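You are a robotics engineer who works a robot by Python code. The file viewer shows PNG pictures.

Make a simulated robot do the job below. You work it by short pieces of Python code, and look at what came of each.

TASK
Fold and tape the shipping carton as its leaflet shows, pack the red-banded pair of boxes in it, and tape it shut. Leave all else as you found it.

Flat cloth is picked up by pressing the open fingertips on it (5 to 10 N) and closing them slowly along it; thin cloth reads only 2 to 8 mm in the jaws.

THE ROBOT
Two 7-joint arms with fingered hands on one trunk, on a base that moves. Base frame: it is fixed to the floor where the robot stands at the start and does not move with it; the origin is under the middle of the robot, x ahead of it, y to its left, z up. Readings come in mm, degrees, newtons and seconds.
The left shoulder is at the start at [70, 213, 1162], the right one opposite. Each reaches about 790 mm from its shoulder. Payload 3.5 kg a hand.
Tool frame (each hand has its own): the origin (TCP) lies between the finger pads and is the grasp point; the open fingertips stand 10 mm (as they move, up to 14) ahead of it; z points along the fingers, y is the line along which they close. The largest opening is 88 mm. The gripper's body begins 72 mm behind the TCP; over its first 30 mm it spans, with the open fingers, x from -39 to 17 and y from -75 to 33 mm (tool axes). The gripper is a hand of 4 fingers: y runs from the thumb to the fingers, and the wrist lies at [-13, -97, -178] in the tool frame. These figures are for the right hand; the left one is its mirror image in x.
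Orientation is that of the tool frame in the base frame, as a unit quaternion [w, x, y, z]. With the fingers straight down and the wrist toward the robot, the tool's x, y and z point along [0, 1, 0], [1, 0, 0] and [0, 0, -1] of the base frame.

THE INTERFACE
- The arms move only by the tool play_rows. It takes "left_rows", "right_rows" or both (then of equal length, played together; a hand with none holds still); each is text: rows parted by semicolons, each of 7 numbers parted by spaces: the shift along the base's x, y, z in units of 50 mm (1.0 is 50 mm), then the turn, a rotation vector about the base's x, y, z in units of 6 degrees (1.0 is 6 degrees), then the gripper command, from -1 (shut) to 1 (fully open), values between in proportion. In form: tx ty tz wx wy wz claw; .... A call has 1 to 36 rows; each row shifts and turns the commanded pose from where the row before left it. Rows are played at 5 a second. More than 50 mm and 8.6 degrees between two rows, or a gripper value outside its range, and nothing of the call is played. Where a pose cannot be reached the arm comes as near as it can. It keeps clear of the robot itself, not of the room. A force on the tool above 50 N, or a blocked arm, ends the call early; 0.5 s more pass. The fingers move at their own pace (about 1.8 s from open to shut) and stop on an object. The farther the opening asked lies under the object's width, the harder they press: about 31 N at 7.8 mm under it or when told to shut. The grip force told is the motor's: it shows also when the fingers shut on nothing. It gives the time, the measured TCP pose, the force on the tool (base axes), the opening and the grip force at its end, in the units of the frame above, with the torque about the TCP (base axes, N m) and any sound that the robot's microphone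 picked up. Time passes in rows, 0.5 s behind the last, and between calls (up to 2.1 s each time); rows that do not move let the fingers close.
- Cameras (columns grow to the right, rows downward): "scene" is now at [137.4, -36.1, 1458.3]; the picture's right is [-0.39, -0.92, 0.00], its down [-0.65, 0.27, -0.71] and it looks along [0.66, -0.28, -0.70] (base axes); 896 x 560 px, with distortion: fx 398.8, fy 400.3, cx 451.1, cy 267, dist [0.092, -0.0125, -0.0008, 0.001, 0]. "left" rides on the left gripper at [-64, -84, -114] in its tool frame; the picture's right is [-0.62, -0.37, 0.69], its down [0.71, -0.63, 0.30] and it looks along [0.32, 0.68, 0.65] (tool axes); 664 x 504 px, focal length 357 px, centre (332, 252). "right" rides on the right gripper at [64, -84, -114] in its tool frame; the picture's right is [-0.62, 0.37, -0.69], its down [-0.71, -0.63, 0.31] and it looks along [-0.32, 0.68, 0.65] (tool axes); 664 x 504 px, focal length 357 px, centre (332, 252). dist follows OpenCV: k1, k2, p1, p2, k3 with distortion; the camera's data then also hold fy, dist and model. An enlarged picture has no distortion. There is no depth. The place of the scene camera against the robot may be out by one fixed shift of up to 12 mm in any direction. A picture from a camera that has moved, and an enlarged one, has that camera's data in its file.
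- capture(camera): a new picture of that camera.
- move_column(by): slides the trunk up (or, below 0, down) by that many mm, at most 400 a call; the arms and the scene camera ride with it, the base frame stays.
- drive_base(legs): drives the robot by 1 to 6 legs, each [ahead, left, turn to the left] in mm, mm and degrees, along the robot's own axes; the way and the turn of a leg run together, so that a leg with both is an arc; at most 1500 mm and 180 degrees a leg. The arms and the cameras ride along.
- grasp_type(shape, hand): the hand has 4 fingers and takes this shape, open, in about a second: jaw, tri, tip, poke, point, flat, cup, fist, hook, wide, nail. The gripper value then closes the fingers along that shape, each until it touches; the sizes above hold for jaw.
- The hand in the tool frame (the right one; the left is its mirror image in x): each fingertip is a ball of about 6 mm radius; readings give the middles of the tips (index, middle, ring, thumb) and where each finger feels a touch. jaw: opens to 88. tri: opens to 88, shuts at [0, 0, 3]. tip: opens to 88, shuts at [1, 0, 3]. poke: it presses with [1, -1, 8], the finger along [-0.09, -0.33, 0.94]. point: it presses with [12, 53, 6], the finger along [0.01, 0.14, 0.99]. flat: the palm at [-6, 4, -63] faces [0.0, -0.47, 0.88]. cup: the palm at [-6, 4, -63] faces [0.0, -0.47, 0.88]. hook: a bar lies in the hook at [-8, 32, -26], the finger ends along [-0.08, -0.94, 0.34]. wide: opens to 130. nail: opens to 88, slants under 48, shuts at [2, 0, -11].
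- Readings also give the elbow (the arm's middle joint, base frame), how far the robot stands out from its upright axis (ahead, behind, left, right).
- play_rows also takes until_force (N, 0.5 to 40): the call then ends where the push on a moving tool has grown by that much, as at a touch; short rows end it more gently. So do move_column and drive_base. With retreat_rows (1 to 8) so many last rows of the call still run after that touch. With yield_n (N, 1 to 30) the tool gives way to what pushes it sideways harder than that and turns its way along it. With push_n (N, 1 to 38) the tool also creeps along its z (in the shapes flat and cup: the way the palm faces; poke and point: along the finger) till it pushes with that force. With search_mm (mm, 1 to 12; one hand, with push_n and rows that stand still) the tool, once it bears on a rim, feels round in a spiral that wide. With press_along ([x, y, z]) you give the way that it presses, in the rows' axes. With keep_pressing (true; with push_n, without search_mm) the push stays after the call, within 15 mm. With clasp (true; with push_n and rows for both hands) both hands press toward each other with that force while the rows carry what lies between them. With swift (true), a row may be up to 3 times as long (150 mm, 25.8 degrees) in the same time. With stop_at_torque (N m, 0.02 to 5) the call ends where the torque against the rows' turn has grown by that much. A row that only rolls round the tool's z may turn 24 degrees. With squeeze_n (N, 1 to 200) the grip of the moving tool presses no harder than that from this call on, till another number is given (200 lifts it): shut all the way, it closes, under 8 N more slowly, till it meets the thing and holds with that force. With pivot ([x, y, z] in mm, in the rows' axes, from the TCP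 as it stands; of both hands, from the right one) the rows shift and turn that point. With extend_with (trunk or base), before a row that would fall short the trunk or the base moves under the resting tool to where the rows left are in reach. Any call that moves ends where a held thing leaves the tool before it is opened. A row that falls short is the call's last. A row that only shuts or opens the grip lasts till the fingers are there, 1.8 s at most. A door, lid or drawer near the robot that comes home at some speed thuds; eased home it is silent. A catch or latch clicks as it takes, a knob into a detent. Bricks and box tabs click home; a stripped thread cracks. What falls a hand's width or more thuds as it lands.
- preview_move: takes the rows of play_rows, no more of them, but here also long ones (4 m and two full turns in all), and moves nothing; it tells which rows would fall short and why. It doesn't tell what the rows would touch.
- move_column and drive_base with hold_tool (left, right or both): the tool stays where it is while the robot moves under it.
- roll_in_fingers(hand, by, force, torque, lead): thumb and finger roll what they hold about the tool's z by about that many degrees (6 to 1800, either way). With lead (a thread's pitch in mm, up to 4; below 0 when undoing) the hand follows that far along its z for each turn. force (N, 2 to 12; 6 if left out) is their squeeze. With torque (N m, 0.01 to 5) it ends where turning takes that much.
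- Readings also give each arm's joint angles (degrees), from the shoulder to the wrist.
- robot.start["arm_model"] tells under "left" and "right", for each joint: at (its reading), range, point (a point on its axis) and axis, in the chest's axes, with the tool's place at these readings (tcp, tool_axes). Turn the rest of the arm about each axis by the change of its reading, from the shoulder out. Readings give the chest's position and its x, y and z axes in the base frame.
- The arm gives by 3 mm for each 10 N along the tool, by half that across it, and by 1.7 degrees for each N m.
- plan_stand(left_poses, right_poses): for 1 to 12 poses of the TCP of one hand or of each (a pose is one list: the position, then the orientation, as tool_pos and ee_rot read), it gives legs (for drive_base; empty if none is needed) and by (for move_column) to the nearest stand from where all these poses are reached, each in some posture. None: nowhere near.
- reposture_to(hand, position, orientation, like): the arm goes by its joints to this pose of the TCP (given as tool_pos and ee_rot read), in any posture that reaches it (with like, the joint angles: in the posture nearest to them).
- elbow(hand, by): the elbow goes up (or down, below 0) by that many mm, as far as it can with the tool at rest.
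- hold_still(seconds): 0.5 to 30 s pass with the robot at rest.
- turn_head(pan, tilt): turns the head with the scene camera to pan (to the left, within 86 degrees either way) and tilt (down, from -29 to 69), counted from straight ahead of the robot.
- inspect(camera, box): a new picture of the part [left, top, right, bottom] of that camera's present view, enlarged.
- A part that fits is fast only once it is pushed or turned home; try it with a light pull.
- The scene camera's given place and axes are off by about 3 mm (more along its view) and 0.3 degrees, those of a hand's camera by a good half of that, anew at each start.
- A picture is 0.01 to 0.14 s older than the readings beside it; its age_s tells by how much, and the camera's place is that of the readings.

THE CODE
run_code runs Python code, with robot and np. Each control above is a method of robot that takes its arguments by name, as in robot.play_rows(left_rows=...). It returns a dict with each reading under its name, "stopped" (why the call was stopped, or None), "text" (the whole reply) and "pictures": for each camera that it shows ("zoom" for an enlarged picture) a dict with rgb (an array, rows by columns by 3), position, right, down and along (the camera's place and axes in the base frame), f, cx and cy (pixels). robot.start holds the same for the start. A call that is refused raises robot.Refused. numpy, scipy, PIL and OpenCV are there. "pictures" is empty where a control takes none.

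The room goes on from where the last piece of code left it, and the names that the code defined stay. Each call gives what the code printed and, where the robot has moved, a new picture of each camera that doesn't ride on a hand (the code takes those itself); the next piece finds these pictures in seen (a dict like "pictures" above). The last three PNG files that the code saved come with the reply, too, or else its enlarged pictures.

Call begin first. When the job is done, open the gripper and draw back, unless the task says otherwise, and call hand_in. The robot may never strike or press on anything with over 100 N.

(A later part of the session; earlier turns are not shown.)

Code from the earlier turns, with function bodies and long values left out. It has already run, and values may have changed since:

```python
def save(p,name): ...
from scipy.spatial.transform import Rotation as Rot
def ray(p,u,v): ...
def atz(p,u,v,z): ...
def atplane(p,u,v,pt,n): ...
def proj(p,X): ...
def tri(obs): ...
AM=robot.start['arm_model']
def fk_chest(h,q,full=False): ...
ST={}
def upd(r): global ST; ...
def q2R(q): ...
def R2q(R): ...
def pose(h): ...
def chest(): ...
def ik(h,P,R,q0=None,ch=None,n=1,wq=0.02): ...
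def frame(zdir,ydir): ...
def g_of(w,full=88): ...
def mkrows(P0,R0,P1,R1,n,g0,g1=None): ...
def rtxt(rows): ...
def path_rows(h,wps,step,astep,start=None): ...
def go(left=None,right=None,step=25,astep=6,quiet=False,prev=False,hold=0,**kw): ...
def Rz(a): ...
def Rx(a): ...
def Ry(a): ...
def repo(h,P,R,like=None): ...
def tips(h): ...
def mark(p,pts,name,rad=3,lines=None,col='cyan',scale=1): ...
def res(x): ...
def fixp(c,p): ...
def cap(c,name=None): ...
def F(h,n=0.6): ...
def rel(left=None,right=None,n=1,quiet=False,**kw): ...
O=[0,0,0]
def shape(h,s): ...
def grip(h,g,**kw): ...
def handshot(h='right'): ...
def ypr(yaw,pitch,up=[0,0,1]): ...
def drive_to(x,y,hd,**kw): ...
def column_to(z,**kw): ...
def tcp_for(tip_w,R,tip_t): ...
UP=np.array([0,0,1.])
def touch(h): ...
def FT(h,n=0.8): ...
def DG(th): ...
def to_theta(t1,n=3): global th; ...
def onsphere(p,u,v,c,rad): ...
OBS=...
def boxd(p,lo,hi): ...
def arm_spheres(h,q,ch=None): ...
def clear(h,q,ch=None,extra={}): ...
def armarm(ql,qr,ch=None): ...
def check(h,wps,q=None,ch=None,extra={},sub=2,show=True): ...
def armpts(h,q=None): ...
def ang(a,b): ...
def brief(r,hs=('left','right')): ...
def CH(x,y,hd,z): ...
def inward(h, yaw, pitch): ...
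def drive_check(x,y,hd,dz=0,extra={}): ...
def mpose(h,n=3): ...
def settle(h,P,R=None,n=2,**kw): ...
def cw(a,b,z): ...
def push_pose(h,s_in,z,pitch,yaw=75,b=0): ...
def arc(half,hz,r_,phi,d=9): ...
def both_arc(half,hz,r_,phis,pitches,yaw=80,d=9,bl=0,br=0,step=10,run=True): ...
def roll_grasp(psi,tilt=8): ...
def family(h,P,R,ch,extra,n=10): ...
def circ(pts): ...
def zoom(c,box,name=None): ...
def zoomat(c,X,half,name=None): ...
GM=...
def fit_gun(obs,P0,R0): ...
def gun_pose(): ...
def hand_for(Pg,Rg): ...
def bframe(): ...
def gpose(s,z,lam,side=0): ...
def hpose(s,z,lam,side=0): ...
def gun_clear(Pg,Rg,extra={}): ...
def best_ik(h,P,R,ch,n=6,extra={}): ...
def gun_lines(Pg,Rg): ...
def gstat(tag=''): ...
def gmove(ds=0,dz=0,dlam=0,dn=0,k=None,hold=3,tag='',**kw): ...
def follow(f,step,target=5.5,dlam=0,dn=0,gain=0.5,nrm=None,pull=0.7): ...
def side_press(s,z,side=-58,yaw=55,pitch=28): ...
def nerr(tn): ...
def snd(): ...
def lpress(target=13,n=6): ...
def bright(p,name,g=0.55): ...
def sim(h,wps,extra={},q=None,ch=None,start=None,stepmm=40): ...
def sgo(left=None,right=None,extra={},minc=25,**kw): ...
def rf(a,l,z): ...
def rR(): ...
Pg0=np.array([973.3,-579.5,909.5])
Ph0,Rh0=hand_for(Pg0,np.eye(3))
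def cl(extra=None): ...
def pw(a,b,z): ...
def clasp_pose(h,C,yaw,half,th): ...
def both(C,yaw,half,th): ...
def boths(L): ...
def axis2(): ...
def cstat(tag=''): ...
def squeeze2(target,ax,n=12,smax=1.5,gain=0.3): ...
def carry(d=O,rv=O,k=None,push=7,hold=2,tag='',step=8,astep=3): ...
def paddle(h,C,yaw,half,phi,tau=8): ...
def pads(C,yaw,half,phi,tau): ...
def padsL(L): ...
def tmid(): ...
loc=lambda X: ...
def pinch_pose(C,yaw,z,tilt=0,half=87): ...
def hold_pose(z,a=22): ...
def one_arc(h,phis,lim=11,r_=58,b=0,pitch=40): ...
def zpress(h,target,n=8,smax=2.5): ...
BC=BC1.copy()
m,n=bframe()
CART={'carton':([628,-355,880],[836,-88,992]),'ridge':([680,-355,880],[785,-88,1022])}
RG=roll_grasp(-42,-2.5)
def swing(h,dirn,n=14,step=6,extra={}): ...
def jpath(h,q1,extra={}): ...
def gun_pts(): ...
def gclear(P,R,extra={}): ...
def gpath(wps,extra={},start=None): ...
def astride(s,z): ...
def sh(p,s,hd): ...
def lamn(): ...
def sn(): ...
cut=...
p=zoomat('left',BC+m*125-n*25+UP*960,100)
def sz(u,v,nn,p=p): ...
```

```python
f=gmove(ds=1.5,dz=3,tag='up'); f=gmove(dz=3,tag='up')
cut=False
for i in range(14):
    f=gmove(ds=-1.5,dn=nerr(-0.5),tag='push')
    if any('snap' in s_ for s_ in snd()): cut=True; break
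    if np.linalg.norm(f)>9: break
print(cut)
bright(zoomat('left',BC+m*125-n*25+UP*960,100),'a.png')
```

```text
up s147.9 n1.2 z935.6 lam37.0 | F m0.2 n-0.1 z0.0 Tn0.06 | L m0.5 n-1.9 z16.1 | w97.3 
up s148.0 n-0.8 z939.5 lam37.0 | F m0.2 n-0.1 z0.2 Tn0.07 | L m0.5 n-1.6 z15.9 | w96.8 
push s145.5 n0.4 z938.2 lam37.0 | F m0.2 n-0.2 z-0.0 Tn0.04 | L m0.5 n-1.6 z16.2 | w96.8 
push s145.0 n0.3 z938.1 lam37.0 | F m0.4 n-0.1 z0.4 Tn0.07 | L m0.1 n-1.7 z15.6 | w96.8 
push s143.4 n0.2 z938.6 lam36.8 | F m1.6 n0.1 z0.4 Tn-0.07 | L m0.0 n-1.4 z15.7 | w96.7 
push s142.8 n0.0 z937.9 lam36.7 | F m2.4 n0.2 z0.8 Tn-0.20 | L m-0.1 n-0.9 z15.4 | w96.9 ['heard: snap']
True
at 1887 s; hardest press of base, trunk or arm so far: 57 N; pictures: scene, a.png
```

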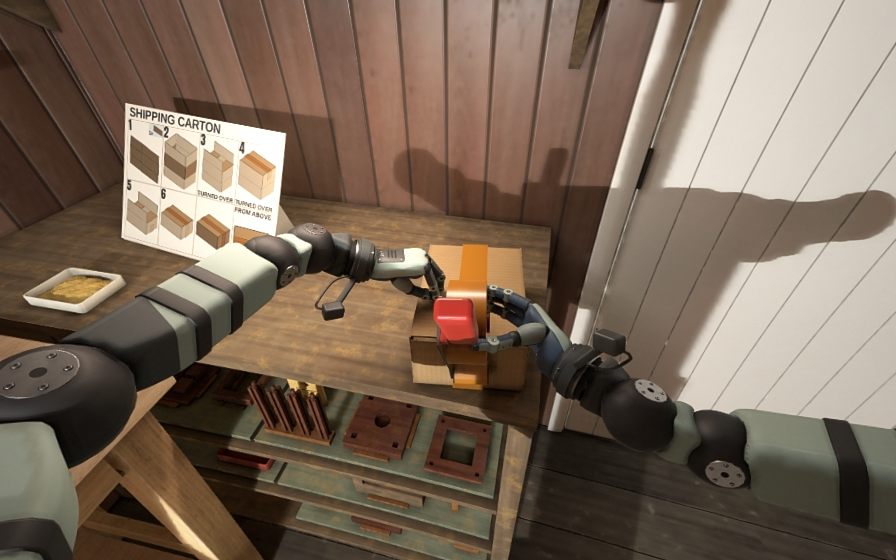

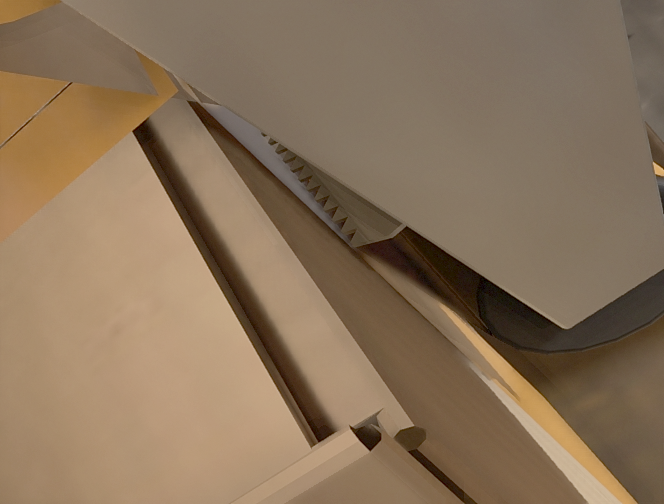

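```python
for i in range(4):
    f=gmove(ds=7,dz=1,tag='away')
    if np.linalg.norm(f)>3: break
bright(zoomat('left',BC+m*135-n*25+UP*950,100),'a.png')
bright(zoomat('scene',BC+m*125+UP*960,130),'b.png')
bright(cap('right'),'c.png')
print(ST['right_touch'],ST['right_joint angles'])
```

```text
away s147.4 n-0.3 z938.5 lam37.0 | F m0.1 n0.1 z0.4 Tn0.06 | L m0.2 n-1.7 z15.6 | w97.3 
away s154.8 n-0.5 z939.9 lam37.1 | F m-0.0 n-0.2 z0.4 Tn0.08 | L m0.5 n-1.7 z16.3 | w96.8 
away s160.4 n0.6 z941.8 lam37.1 | F m-0.0 n-0.2 z0.4 Tn0.05 | L m0.2 n-1.8 z15.6 | w96.7 
away s167.2 n-1.1 z942.3 lam37.1 | F m0.2 n0.2 z-0.1 Tn0.08 | L m0.3 n-1.5 z15.5 | w96.8 
[[4.0, 49.0, -5.5], [-11.0, 51.6, 2.0], [-22.0, 50.1, -6.8], [0.2, -53.2, -11.9]] [90.2, 62.7, 64.2, 132.3, -28.9, 26.3, -10.3]
at 1893 s; hardest press of base, trunk or arm so far: 57 N; pictures: scene, a.png, b.png, c.png
```

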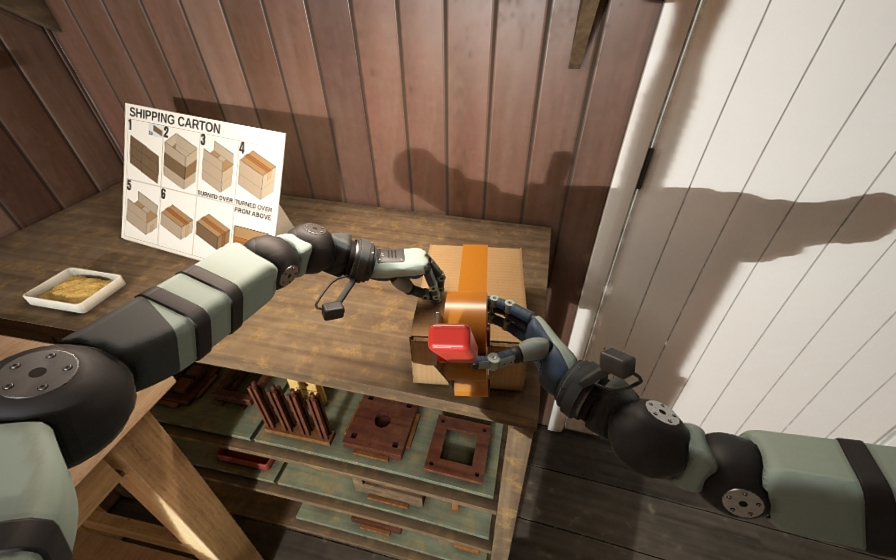

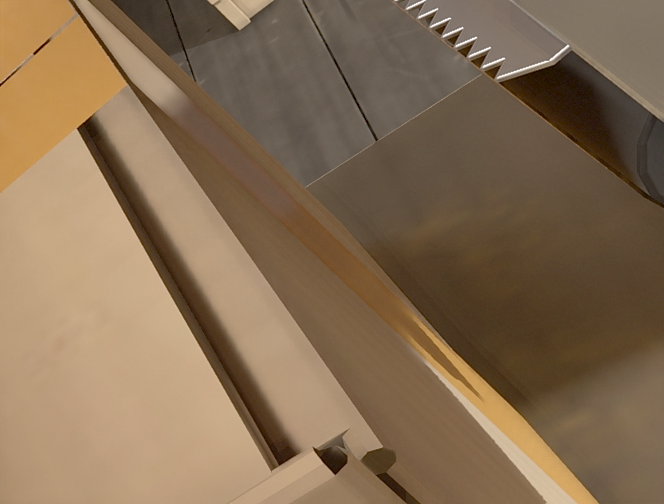

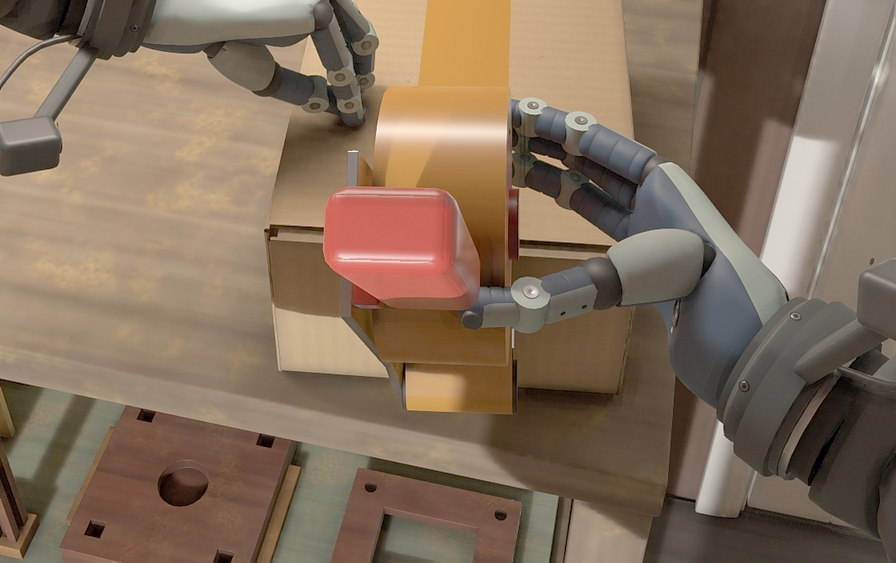

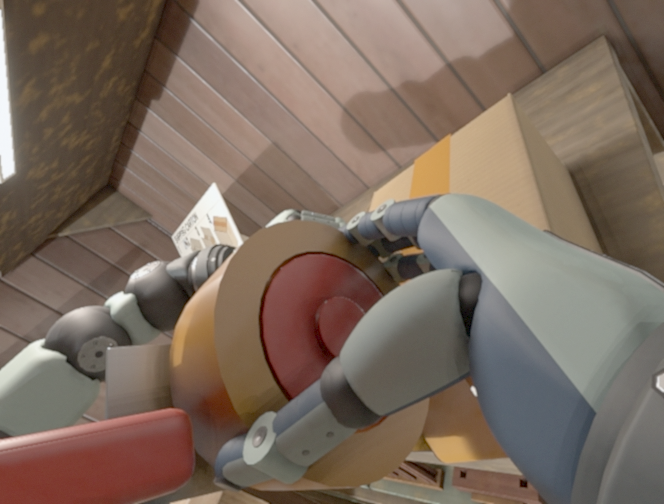

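```python
rel(left=[([0,0,6],O,None,2),([8,4,30],O,None,3)],quiet=True); print(pose('left')[0],ST['left_contact_force'])
print(CART)
for wp in [[hpose(168,1000,37),hpose(140,1070,37,60)],[hpose(168,1000,37),hpose(168,1050,45,0),hpose(150,1050,45,110)]]:
    e,c,qs=sim('right',wp,CART); print(e,c,qs[-1],gpath(wp,CART))
```

```text
[ 795.8 -168.4 1022.5] [0.4, 0.1, 0.2]
{'carton': ([628, -355, 880], [836, -88, 992]), 'ridge': ([680, -355, 880], [785, -88, 1022])}
0.0 (61, 'palm', 'ridge') [115  75  74 129   3  13  19] [(10, 'ridge'), (11, 'ridge')]
0.0 (61, 'palm', 'ridge') [111  89  69 134  -6   6   3] [(10, 'ridge'), (15, 'ridge'), (21, 'ridge')]
at 1894 s; hardest press of base, trunk or arm so far: 57 N; pictures: scene
```

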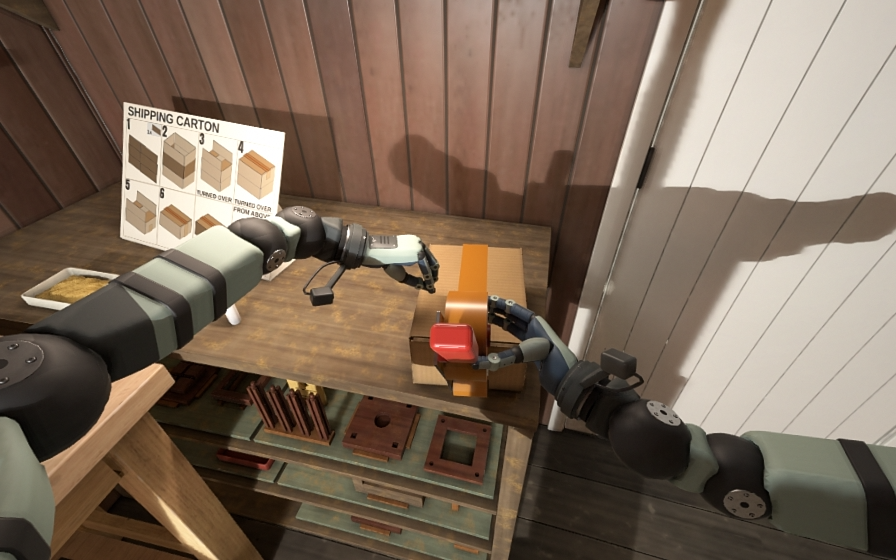

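```python
CART={'carton': ([628,-357,880],[836,-86,992])}
column_to(1215)
gstat('up')
Pg,Rg=gun_pose()
wp=[hpose(160,Pg[2]+15,40,40),hpose(125,Pg[2]+25,40,150)]
e,c,qs=sim('right',wp,CART); print(e,c,qs[-1],gpath(wp,CART))
```

```text
chest [618.2, 425.8, 1219.1] None
up s165.9 n-0.4 z1022.2 lam36.9 | F m-0.2 n-0.1 z-0.1 Tn0.05 | L m-0.4 n-0.1 z0.5 | w97.6 
0.0 (121, 'palm', 'carton') [ 94  88  67 122 -18  -6  -2] [(28, 'carton'), (35, 'carton')]
at 1896 s; hardest press of base, trunk or arm so far: 57 N; pictures: scene
```

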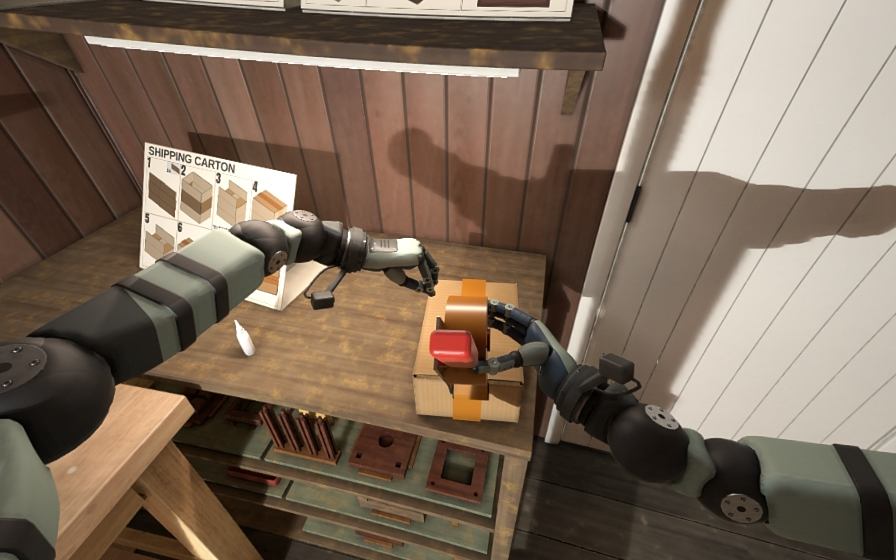

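```python
sgo(right=wp,extra=CART,step=12,astep=2.5,quiet=True); gstat('aside')
bright(zoomat('scene',BC+UP*960,170),'a.png')
bright(zoomat('scene',BC-m*125+UP*985,60),'b.png')
bright(zoomat('scene',BC+m*125+UP*940,80),'c.png')
```

```text
sim right 0.0 (121, 'palm', 'carton') [ 94  88  67 122 -18  -6  -2]
aside s126.6 n149.3 z1051.2 lam39.8 | F m-1.1 n1.1 z0.5 Tn0.04 | L m-0.1 n0.8 z0.1 | w97.6
at 1900 s; hardest press of base, trunk or arm so far: 57 N; pictures: scene, a.png, b.png, c.png
```

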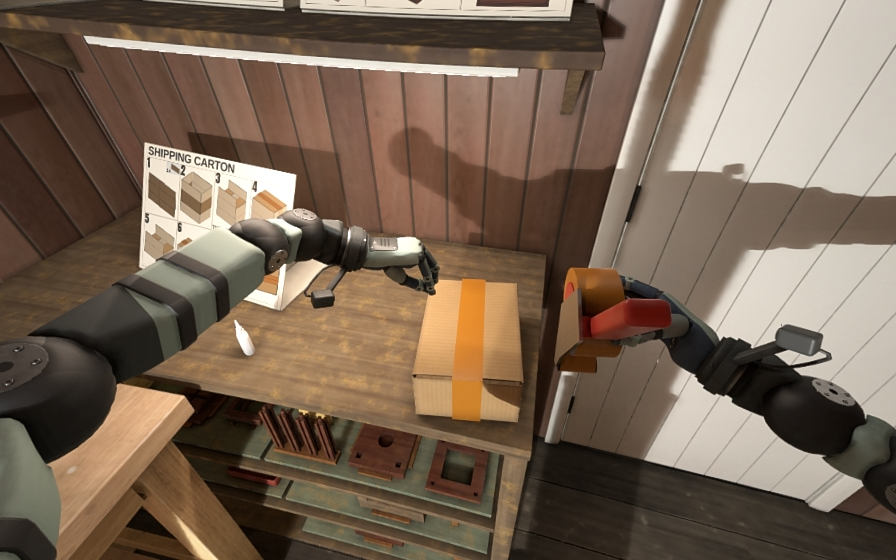

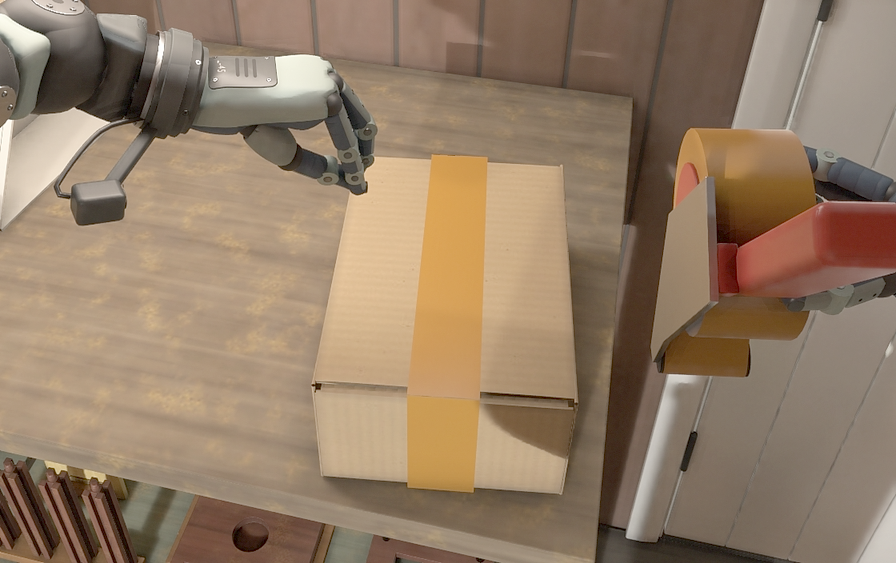

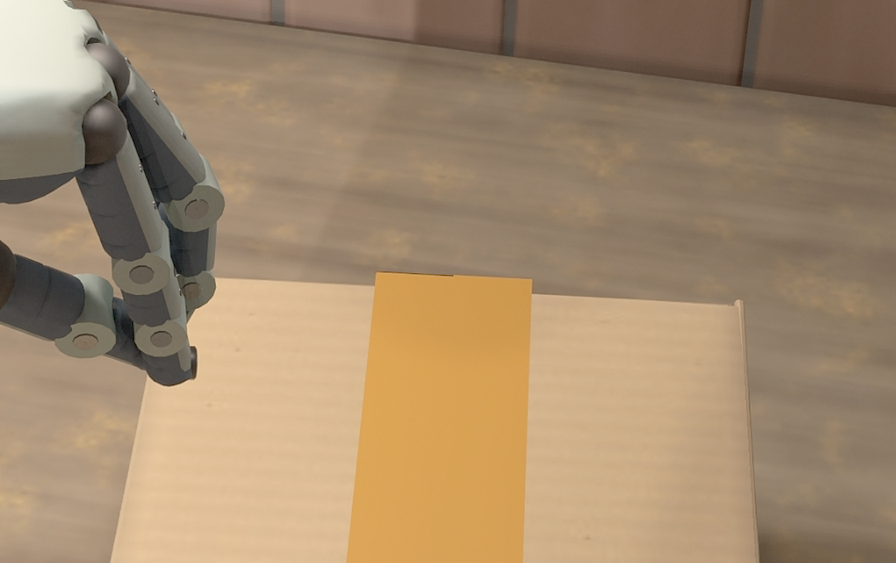

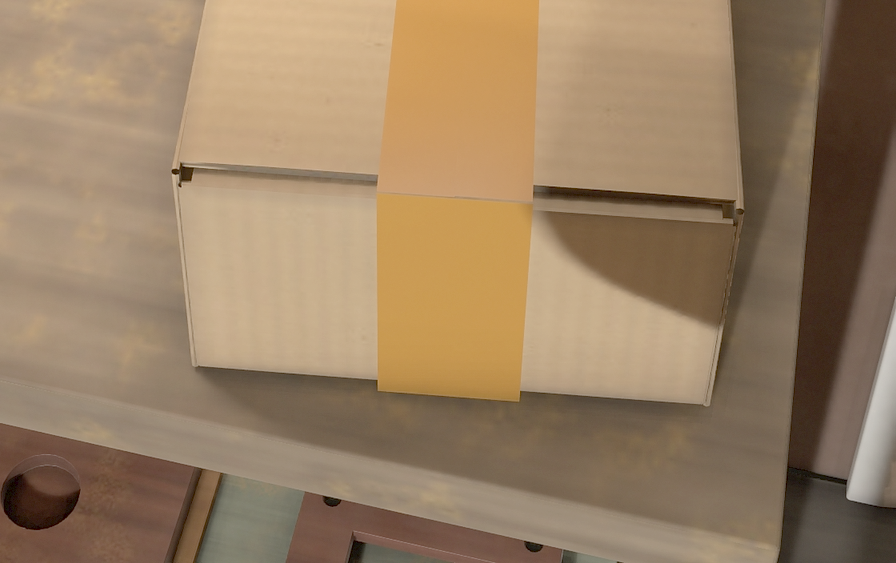

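```python
print(OBS); print(ST['left_joint angles'],pose('left'),pose('right')[0])
```

```text
{'shelf': ([595, -630, 1406], [1750, -214, 1432]), 'light': ([680, -270, 1395], [1400, -226, 1410]), 'wall': ([-2000, -900, 0], [3000, -618, 2500]), 'brk1': ([580, -630, 1330], [615, -470, 1410]), 'brk2': ([580, -630, 1245], [615, -540, 1410]), 'brk3': ([580, -630, 1375], [615, -360, 1410]), 'bench': ([597, -620, 0], [1750, -66, 879.5]), 'leaflet': ([1135, -520, 880], [1560, -270, 1160]), 'wb': ([1215, -60, 0], [1900, 1400, 868]), 'glue': ([1150, -175, 880], [1190, -135, 975])}
[99.3, 19.5, 72.5, 52.3, 14.7, -54.3, -97.5] (array([ 795.4, -168.9, 1104.5]), array([[ 0.4, -0.8, -0.4],
       [-0.9, -0.3, -0.2],
       [-0. ,  0.5, -0.9]])) [ 554.1 -107.7 1179.4]
at 1900 s; hardest press of base, trunk or arm so far: 57 N; pictures: none, as the robot has not moved
```

```python
Tfar=BC-m*125+UP*935
camp=np.array([-64,-84,-114.]); cama=np.array([0.32,0.68,0.65]); cama/=np.linalg.norm(cama)
stand=(640,262,-73); ch=CH(*stand,ST['chest position'][2])
print(drive_check(*stand,extra=CART))
q0=np.array(ST['left_joint angles']); rg=np.array(AM['left']['range'])
def camof(q,ch,h='left'):
    P,T=fk_chest(h,q); P=ch[1]@P+ch[0]; T=ch[1]@T
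    s_=np.array([1,1,1]) if h=='left' else np.array([-1,1,1])
    return P,T,P+T@(camp*s_),T@(cama*s_)
res_=[]
rng=np.random.default_rng(0)
def cost(q):
    P,T,c,a=camof(q,ch); d=Tfar-c; dist=np.linalg.norm(d); d=d/dist
    ang=np.degrees(np.arccos(np.clip(d@a,-1,1))); face=np.degrees(np.arcsin(np.clip(d@m,-1,1)))
    cl_=clear('left',q,ch,CART)[0]
    tipc=min(float(boxd(P,lo,hi)) for lo,hi in {**OBS,**CART}.values())
    return max(0,ang-18)**2*0.05+max(0,25-face)**2*0.1+max(0,55-cl_)**2*0.05+max(0,70-tipc)**2*0.05+np.sum((q-q0)**2)*0.0003,ang,face,cl_,tipc
from scipy.optimize import minimize
for k in range(6):
    qs=np.clip(q0+rng.normal(0,15 if k else 0.1,7),rg[:,0]+6,rg[:,1]-6)
    s_=minimize(lambda q:cost(q)[0],qs,method='Powell',bounds=list(zip(rg[:,0]+6,rg[:,1]-6)),options={'maxfev':700})
    P,T,c,a=camof(s_.x,ch); print(np.round(cost(s_.x),1),s_.x.round(),P,c); res_.append((s_.fun,s_.x))
```

```text
(97, 'fore', 'light', 'left')
[127.6  18.5  -9.2  57.   78. ] [104.  65.  74.  69.   7. -51.  86.] [1135.4 -252.2 1236. ] [1270.4 -179.8 1262. ]
[116.7  17.6  -7.1  51.   79.7] [102.  59.  70.  62.  -8. -65. 105.] [1104.9 -252.2 1231.6] [1254.1 -209.2 1239.3]
[146.1  25.2 -10.7  39.  159.1] [ 87.  48.  87.  71.  28. -32.  -7.] [ 970.9 -292.8 1076.5] [1049.  -231.5 1196. ]
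[101.2  27.9  -4.5  51.  124.2] [  94.   40.   89.   25.   29. -102.   58.] [1095.2 -229.7 1270.8] [1250.2 -236.7 1263.3]
[141.   19.1 -11.   66.   91.6] [104.  69.  78.  82.  11. -41.  84.] [1100.  -243.9 1240.5] [1233.4 -168.5 1266.5]
[ 79.7  15.6  -1.1  47.  118. ] [109.  37.  81.  39.  50. -54.  63.] [1065.5 -332.7 1255.4] [1198.1 -279.5 1316.6]
at 1900 s; hardest press of base, trunk or arm so far: 57 N; pictures: none, as the robot has not moved
```

```python
print(RG, Rh0 if 'Rh0' in globals() else None)
Ph,Rh=hand_for(Pg0,np.eye(3)); print(Ph,Rh)
cr=np.array([64,-84,-114.]); ar=np.array([-0.32,0.68,0.65]); rr=np.array([-0.62,0.37,-0.69]); dr=np.array([-0.71,-0.63,0.31])
def seeR(P,R,X):
    c=P+R@cr; d=X-c; z_=d@(R@ar); return c.round(),round(332+357*(d@(R@rr))/z_),round(252+357*(d@(R@dr))/z_),round(float(z_)),round(float(np.degrees(np.arcsin(d@m/np.linalg.norm(d)))))
for yaw in (0,-20,-40,-60):
    print(yaw,seeR(Ph+UP*40,Rz(yaw)@Rh,Tfar))
hd=ST['robot x, y, heading'][2]
P0,R0=pose('right'); R1=Rz(hd+60.5)@Rh; P1=rf(567,-189,1170)
rv=Rot.from_matrix(R1@R0.T).as_rotvec(); print(P0,P1,np.degrees(np.linalg.norm(rv)))
Rm=Rot.from_rotvec(rv/2).as_matrix()@R0
wp=[((P0+P1)/2+UP*15,Rm),(P1,R1)]
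print(sim('right',wp,CART),gpath(wp,CART))
wl=[(rf(500,290,1160),rR()@inward('left',25,25))]
print(sim('left',wl,CART))
```

```text
[[ 0.7  0.7  0. ]
 [ 0.7 -0.7 -0. ]
 [ 0.   0.  -1. ]] [[ 0.7  0.7  0.1]
 [ 0.7 -0.7 -0. ]
 [ 0.1  0.1 -1. ]]
[1049.3 -475.9  923.3] [[ 0.7  0.7  0.1]
 [ 0.7 -0.7  0. ]
 [ 0.1  0.1 -1. ]]
0 (array([1018., -376., 1079.]), 1035, -4199, -24, 12)
-20 (array([1054., -372., 1079.]), 676, 3141, 41, 11)
-40 (array([1089., -380., 1079.]), 681, 1213, 122, 12)
-60 (array([1120., -399., 1079.]), 642, 747, 209, 14)
[ 554.1 -107.7 1179.4] [ 604.1 -161.6 1170. ] 94.18527457749947
(0.0, (115, 'wr2', 'shelf'), [array([120,  73,  74, 109,  32, -14, -23]), array([132,  45,  66,  97,  55, -10, -47])]) [(56, 'carton'), (122, 'carton')]
(0.0, (162, 'palm', 'carton'), [array([124,  87,  79, 122,  47,   1, -74])])
at 1900 s; hardest press of base, trunk or arm so far: 57 N; pictures: none, as the robot has not moved
```

```python
sgo(left=wl,extra=CART,step=25,astep=5,quiet=True)
sgo(right=wp,extra=CART,step=10,astep=3,quiet=True)
print(ST['right_touch'],ST['right_width'],ST['right_joint angles'],ST['left_joint angles'],ST['chest position'])
Pg,Rg=gun_pose()
p=zoomat('scene',Pg+Rg@np.array([50,110,0]),170); bright(p,'a.png')
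def prj(p,X):
    d=np.array(X)-np.array(p['position']); z_=d@np.array(p['along']); return round(p['cx']+p['f']*(d@np.array(p['right']))/z_),round(p['cy']+p['f']*(d@np.array(p['down']))/z_)
for k,v in GM.items(): print(k,prj(p,Pg+Rg@np.array(v)))
pz=p
```

```text
sim left 0.0 (162, 'palm', 'carton') [124  87  79 122  47   1 -74]
sim right 0.0 (115, 'wr2', 'shelf') [131  45  65  97  55 -10 -47]
[[4.2, 48.5, -5.9], [-9.4, 51.2, 2.4], [-23.0, 49.2, -6.3], [0.0, -53.8, -10.3]] 96.7 [130.0, 46.3, 69.0, 96.7, 57.6, -9.9, -48.1] [129.7, 87.2, 73.8, 122.9, 48.0, 0.7, -73.8] [618.5, 428.4, 1217.3]
roller (583, 170)
btip (536, 167)
broot (550, 178)
hub (444, 230)
pl1 (368, 374)
pl2 (471, 410)
roller2 (561, 233)
at 1911 s; hardest press of base, trunk or arm so far: 57 N; pictures: scene, a.png
```

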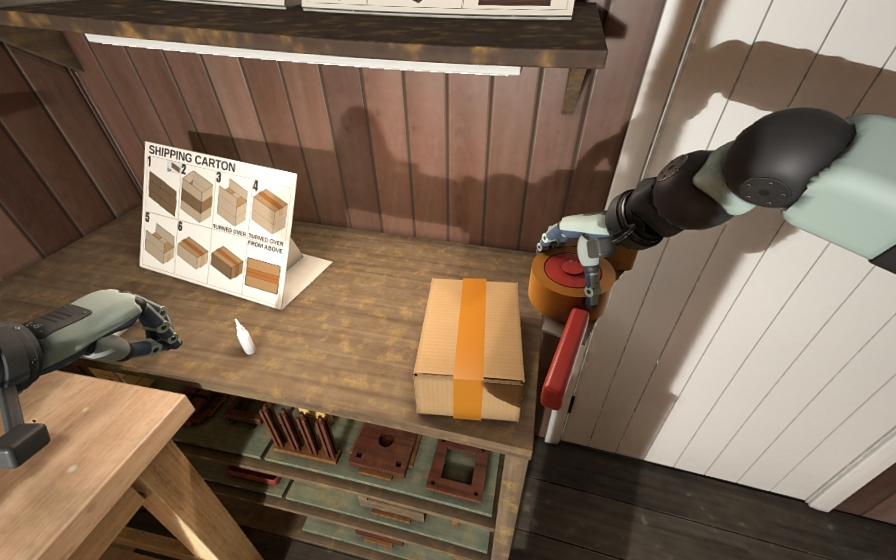

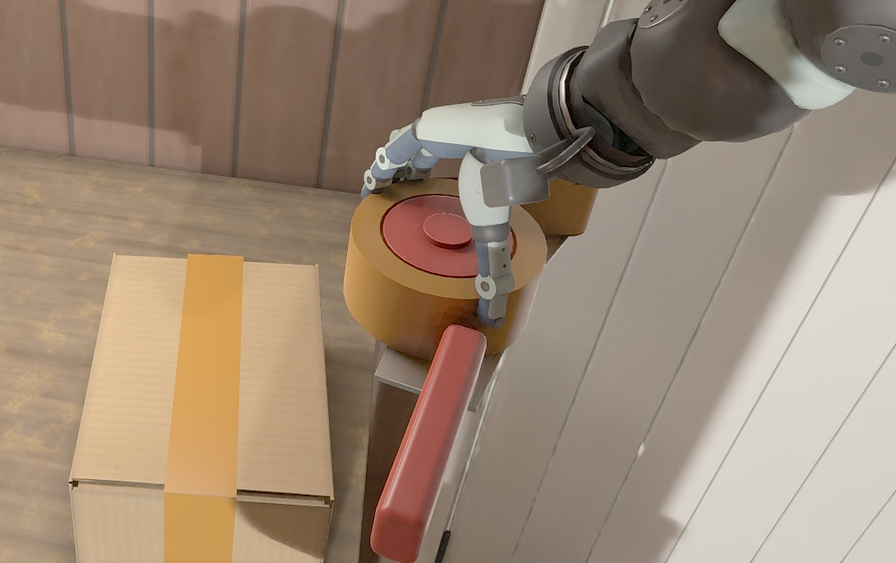

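```python
c_=drive_check(920,440,-60.5,extra=CART); print(c_)
if c_[0]>=40:
    drive_to(920,440,-60.5)
    print(pose('right'),ST['right_width'],ST['right_elbow'] if 'right_elbow' in ST else '',ST['right_joint angles'])
    wp=[(np.array([1040,-274,1030.]),Rh)]
    print(sim('right',wp,CART),gpath(wp,CART))
```

```text
(97, 'wr', 'shelf', 'right')
base [918.4, 436.6, -60.8] None chest [920.1, 430.9, 1217.4]
(array([1028.5, -150.5, 1170.6]), array([[ 0.7,  0.7,  0.1],
       [ 0.7, -0.7,  0.1],
       [ 0.1,  0.1, -1. ]])) 96.7 [680.9, 15.7, 1354.4] [130.0, 46.3, 69.0, 96.5, 57.6, -10.0, -48.3]
(0.0, (68, 'fore', 'shelf'), [array([107,  36,  61,  63,  36, -15, -66])]) [(49, 'leaflet')]
at 1914 s; hardest press of base, trunk or arm so far: 57 N; pictures: scene
```

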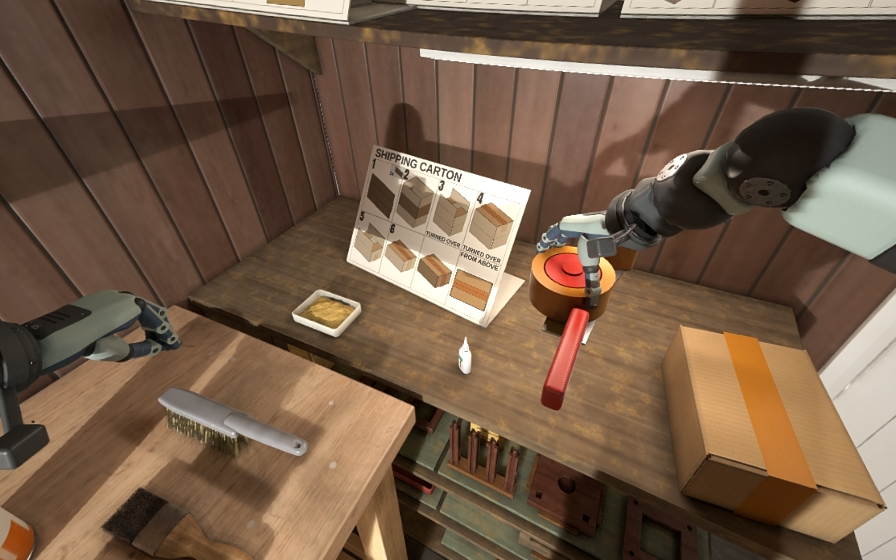

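```python
column_to(1192)
sgo(right=[(np.array([1035,-200,1070.]),Rh)],extra=CART,step=12,astep=3,quiet=True); print(cl(CART),ST['right_elbow'],ST['right_joint angles'],ST['chest position'])
sgo(right=[(np.array([1040,-274,1010.]),Rh)],extra=CART,step=12,astep=3,quiet=True); print(cl(CART),ST['right_elbow'],ST['right_joint angles'],ST['chest position'])
for y_ in (340,243):
    print(y_,drive_check(920,y_,-60.5,extra=CART))
P,R=pose('right'); print(P, [gclear(P+np.array([0,-d_,0]),R,CART) for d_ in (0,50,100,150,195)])
```

```text
chest [920.6, 430.2, 1193.2] None
sim right 0.0 (92, 'fore', 'shelf') [119  45  65  88  47  -6 -56]
clear L (273, 'upper', 'wb') R (100, 'fore', 'shelf') arm-arm (310, 'upper', 'upper')
None [699.6, 0.1, 1298.0] [119.6, 44.9, 63.5, 89.0, 46.1, -6.2, -55.5] [920.8, 430.2, 1194.1]
sim right 0.0 (78, 'palm', 'leaflet') [108  36  60  64  36 -15 -65]
clear L (272, 'upper', 'wb') R (79, 'palm', 'leaflet') arm-arm (310, 'upper', 'upper')
None [745.9, -20.1, 1258.1] [107.7, 37.0, 61.8, 65.5, 37.2, -13.4, -65.1] [920.3, 429.6, 1193.7]
340 (43, 'tip', 'leaflet', 'right')
243 (43, 'tip', 'leaflet', 'right')
[1039.8 -274.1 1011. ] [(50, 'leaflet'), (50, 'leaflet'), (50, 'leaflet'), (50, 'leaflet'), (33, 'wall')]
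at 1920 s; hardest press of base, trunk or arm so far: 57 N; pictures: scene
```

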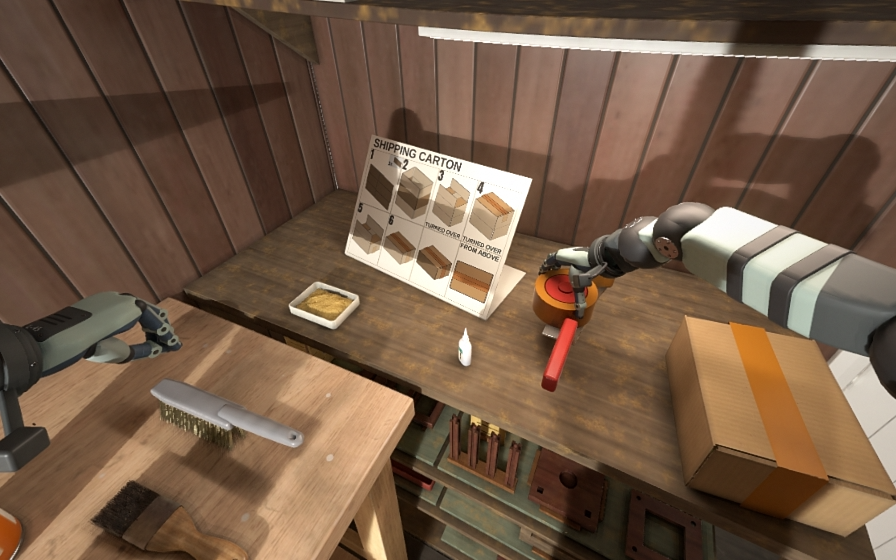

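```python
drive_to(920,340,-60.5); print(cl(CART),pose('right')[0],ST['right_contact_force'])
c_=drive_check(920,246,-60.5,extra=CART); print(c_)
if c_[0]>=30 and ST['stopped'] is None:
    drive_to(920,246,-60.5); print(cl(CART),pose('right')[0],ST['right_contact_force'])
    wp=[(Ph+UP*22,Rh)]; print(sim('right',wp,CART),gpath(wp,CART))
    sgo(right=wp,extra=CART,step=8,astep=2,quiet=True); print(cl(CART),pose('right')[0],gun_pose()[0],ST['right_contact_force'])
    Pg,Rg=gun_pose()
    p=zoomat('scene',Pg+Rg@np.array([50,110,0]),150); bright(p,'a.png'); pz=p
    for k,v in GM.items(): print(k,prj(p,Pg+Rg@np.array(v)))
```

```text
base [920.4, 338.0, -60.8] None chest [922.4, 334.2, 1193.1]
clear L (271, 'upper', 'wb') R (78, 'palm', 'leaflet') arm-arm (310, 'upper', 'upper')
None [1039.4 -369.4 1011.8] [-0.3, -0.1, -4.5]
(43, 'tip', 'leaflet', 'right')
base [920.4, 245.1, -60.9] None chest [919.6, 241.4, 1193.0]
clear L (238, 'palm', 'leaflet') R (81, 'upper', 'light') arm-arm (310, 'upper', 'upper')
None [1036.4 -460.3 1010. ] [0.1, 0.2, -3.5]
(0.0, (69, 'palm', 'leaflet'), [array([ 98,  31,  61,  54,  30, -16, -67])]) [(23, 'bench')]
sim right 0.0 (69, 'palm', 'leaflet') [ 98  31  61  54  30 -16 -67]
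clear L (239, 'palm', 'leaflet') R (69, 'palm', 'leaflet') arm-arm (310, 'upper', 'upper')
None [1049.2 -474.7  946.4] [ 973.4 -578.5  933. ] [-0.4, 0.4, -5.1]
roller (561, 185)
btip (523, 183)
broot (533, 193)
hub (443, 243)
pl1 (383, 359)
pl2 (463, 389)
roller2 (546, 233)
at 1926 s; hardest press of base, trunk or arm so far: 57 N; pictures: scene, a.png
```

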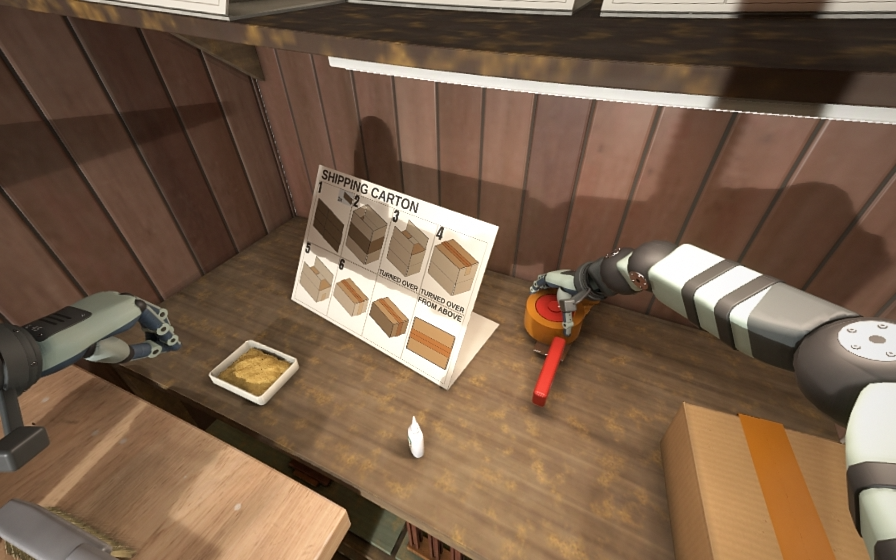

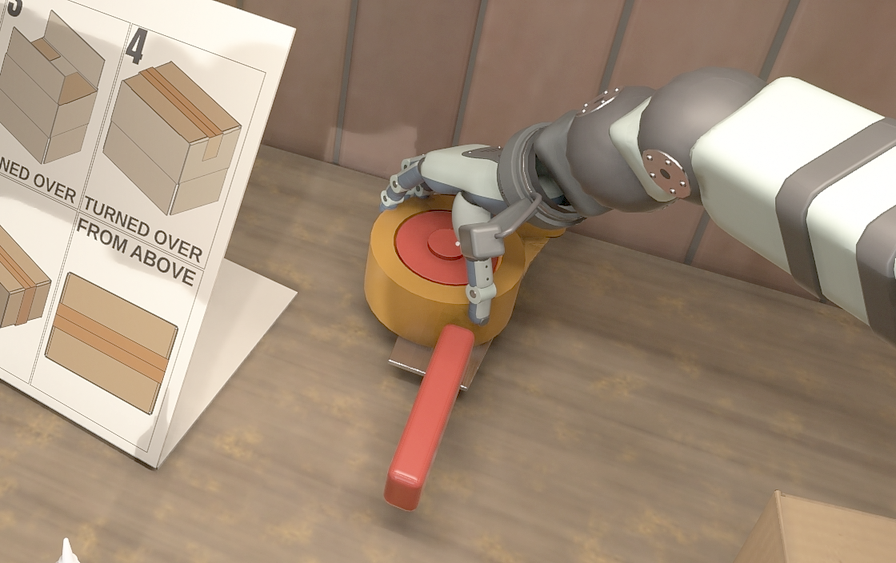

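```python
rel(right=[([0,0,-12],O,None,4),(O,O,None,3)],quiet=True); print(pose('right')[0],ST['right_mean force'])
for i in range(12):
    rel(right=[([0,0,-2],O,None,1),(O,O,None,3)],quiet=True); fz=ST['right_mean force'][2]; print(pose('right')[0],ST['right_mean force'],ST['right_wrist_torque'],snd())
    if fz>0: break
bright(zoomat('scene',Pg0+np.array([50,110,0]),150),'a.png')
```

```text
[1049.2 -477.4  935.9] [0.13, 0.0, -4.37]
[1049.7 -475.9  932.7] [-0.06, -0.01, -4.43] [-0.01, -0.04, 0.0] []
[1049.  -475.3  930.2] [-0.16, 0.03, -4.12] [-0.05, -0.03, 0.03] []
[1050.1 -476.4  928.7] [0.02, -0.23, -3.73] [0.02, -0.02, -0.02] []
[1049.1 -474.9  927.3] [0.05, -0.66, -1.31] [0.16, 0.08, 0.02] []
[1050.9 -476.9  926.8] [0.14, -0.64, 0.22] [0.25, 0.14, 0.01] []
at 1932 s; hardest press of base, trunk or arm so far: 57 N; pictures: scene, a.png
```

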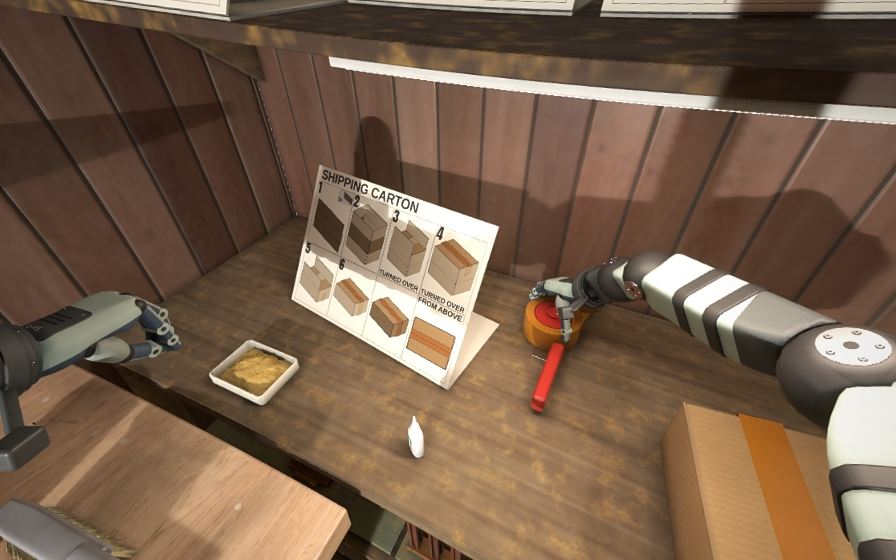

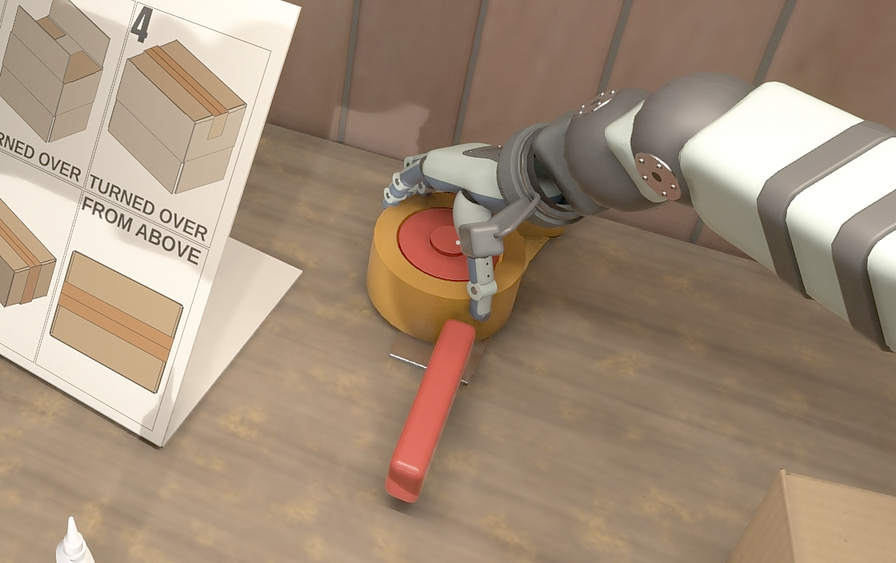

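```python
rel(right=[([0,0,-2],O,None,1),(O,O,None,3)],quiet=True); print(pose('right')[0],ST['right_mean force'])
grip('right',0.75); print(ST['right_width'],snd())
rel(right=[(O,O,0.75,4)],quiet=True); grip('right',1); rel(right=[(O,O,1,4)],quiet=True); print(ST['right_width'],ST['right_touch'] if 'right_touch' in ST else None,ST['right_mean force'],snd())
if ST['right_width']>120:
    rel(right=[([0,0,70],O,None,10)],quiet=True); print(pose('right')[0],ST['right_contact_force'],snd(),cl(CART))
p=zoomat('scene',Pg0+np.array([50,110,0]),150); bright(p,'a.png')
for k,v in GM.items(): print(k,prj(p,Pg0+np.array(v)))
```

```text
[1049.8 -476.6  926. ] [-0.02, -1.27, 2.62]
114.7 []
128.8 None [-0.12, -0.16, -0.08] []
clear L (241, 'palm', 'leaflet') R (70, 'palm', 'leaflet') arm-arm (310, 'upper', 'upper')
[1050.7 -476.6  992.3] [-0.5, 0.2, -0.5] [] None
roller (560, 186)
btip (522, 183)
broot (532, 194)
hub (444, 244)
pl1 (384, 358)
pl2 (462, 387)
roller2 (546, 232)
at 1941 s; hardest press of base, trunk or arm so far: 57 N; pictures: scene, a.png
```

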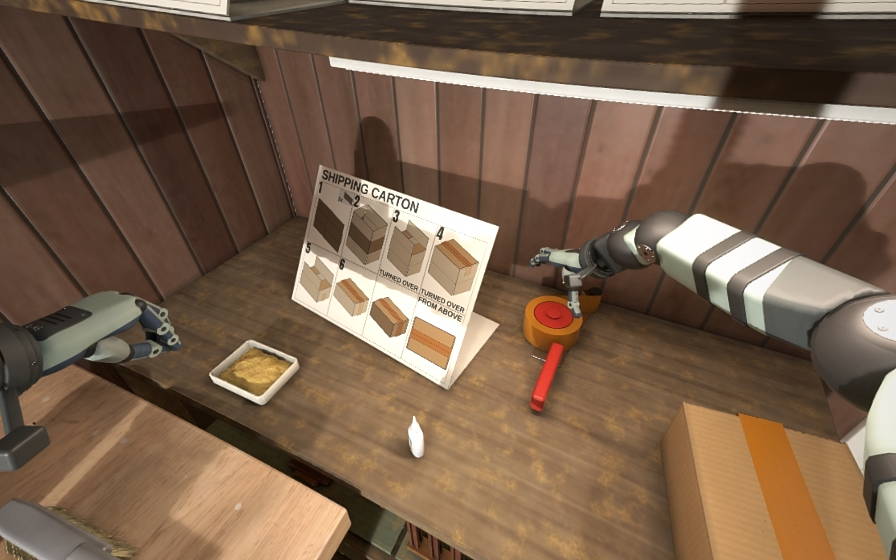

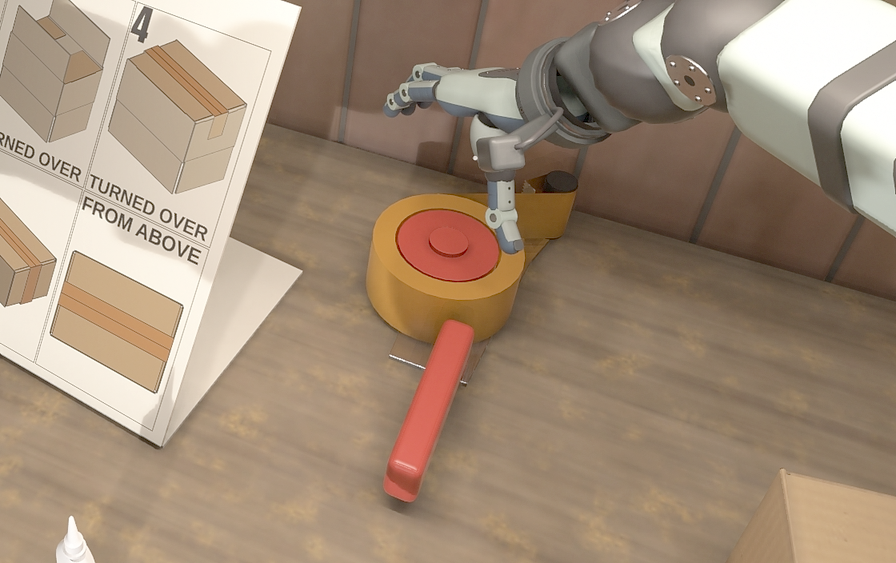

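```python
EX={**CART,'gun':([950,-600,880],[1100,-300,945])}
P0,R0=pose('right'); out=[]
for X in [(900,-470,1030),(950,-480,1030),(850,-480,1060),(1000,-480,1020)]:
    for yaw in (-60,-80,-100,-120):
        R=Rz(yaw)@RG; s_=seeR(np.array(X,float),R,Tfar)
        if not(20<s_[1]<644 and 20<s_[2]<484 and s_[3]>0): continue
        e,c,qs=sim('right',[(np.array(X,float),R)],EX); print(X,yaw,s_,e,c,qs[-1])
```

```text
(900, -470, 1030) -100 (array([1009., -466., 1140.]), 401, 451, 303, 25) 0.0 (60, 'upper', 'light') [109   8  31  38  82 -17  13]
(900, -470, 1030) -120 (array([1004., -503., 1140.]), 399, 369, 339, 31) 0.0 (43, 'fore', 'leaflet') [ 99  -6 -27  25  57 -77  45]
(950, -480, 1030) -100 (array([1059., -476., 1140.]), 431, 438, 339, 25) 0.0 (29, 'fore', 'leaflet') [100  -7 -10  23  63 -58  27]
(950, -480, 1030) -120 (array([1054., -513., 1140.]), 421, 348, 379, 30) 0.0 (21, 'fore', 'leaflet') [ 95  -5 -39  13  15 -90  84]
(850, -480, 1060) -120 (array([ 954., -513., 1170.]), 356, 418, 320, 33) 0.0 (53, 'upper', 'light') [104  -1 -22  29  63 -70  35]
(1000, -480, 1020) -100 (array([1109., -476., 1130.]), 461, 416, 370, 24) 0.0 (-7, 'cam', 'leaflet') [ 96 -11 -29  19  36 -74  54]
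(1000, -480, 1020) -120 (array([1104., -513., 1130.]), 443, 322, 411, 28) 16.1 (-12, 'cam', 'leaflet') [ 94  -7 -38  11   0 -90 102]
at 1941 s; hardest press of base, trunk or arm so far: 57 N; pictures: none, as the robot has not moved
```

```python
q0=np.array(ST['right_joint angles']); rg=np.array(AM['right']['range']); ch=chest(); print(rg)
cand=[]
for i in range(30000):
    q=q0+rng.normal(0,1,7)*np.array([12,15,20,18,40,30,50])
    if np.any(q<rg[:,0]+6) or np.any(q>rg[:,1]-6): continue
    P,T=fk_chest('right',q); P=ch[1]@P+ch[0]; T=ch[1]@T
    c_,u,v,z_,face=seeR(P,T,Tfar)
    if z_<120 or face<22 or not(60<u<400 and 40<v<340): continue
    if min(float(boxd(P,lo,hi)) for lo,hi in {**OBS,**EX}.values())<85: continue
    cc=clear('right',q,None,EX)
    if cc[0]<55: continue
    cand.append((float(np.abs(q-q0).max()),q,P,T,(c_,u,v,z_,face),cc))
cand.sort(key=lambda t:t[0]); print(len(cand))
for c in cand[:8]: print(round(c[0]),c[1].round(),c[2],c[4],c[5],sim('right',[(c[2],c[3])],EX))
```

```text
[[ -66.  170.]
 [ -23.  147.]
 [-147.  147.]
 [   2.  144.]
 [ -84.   84.]
 [-115.  115.]
 [-172.  172.]]
0
at 1941 s; hardest press of base, trunk or arm so far: 57 N; pictures: none, as the robot has not moved
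```

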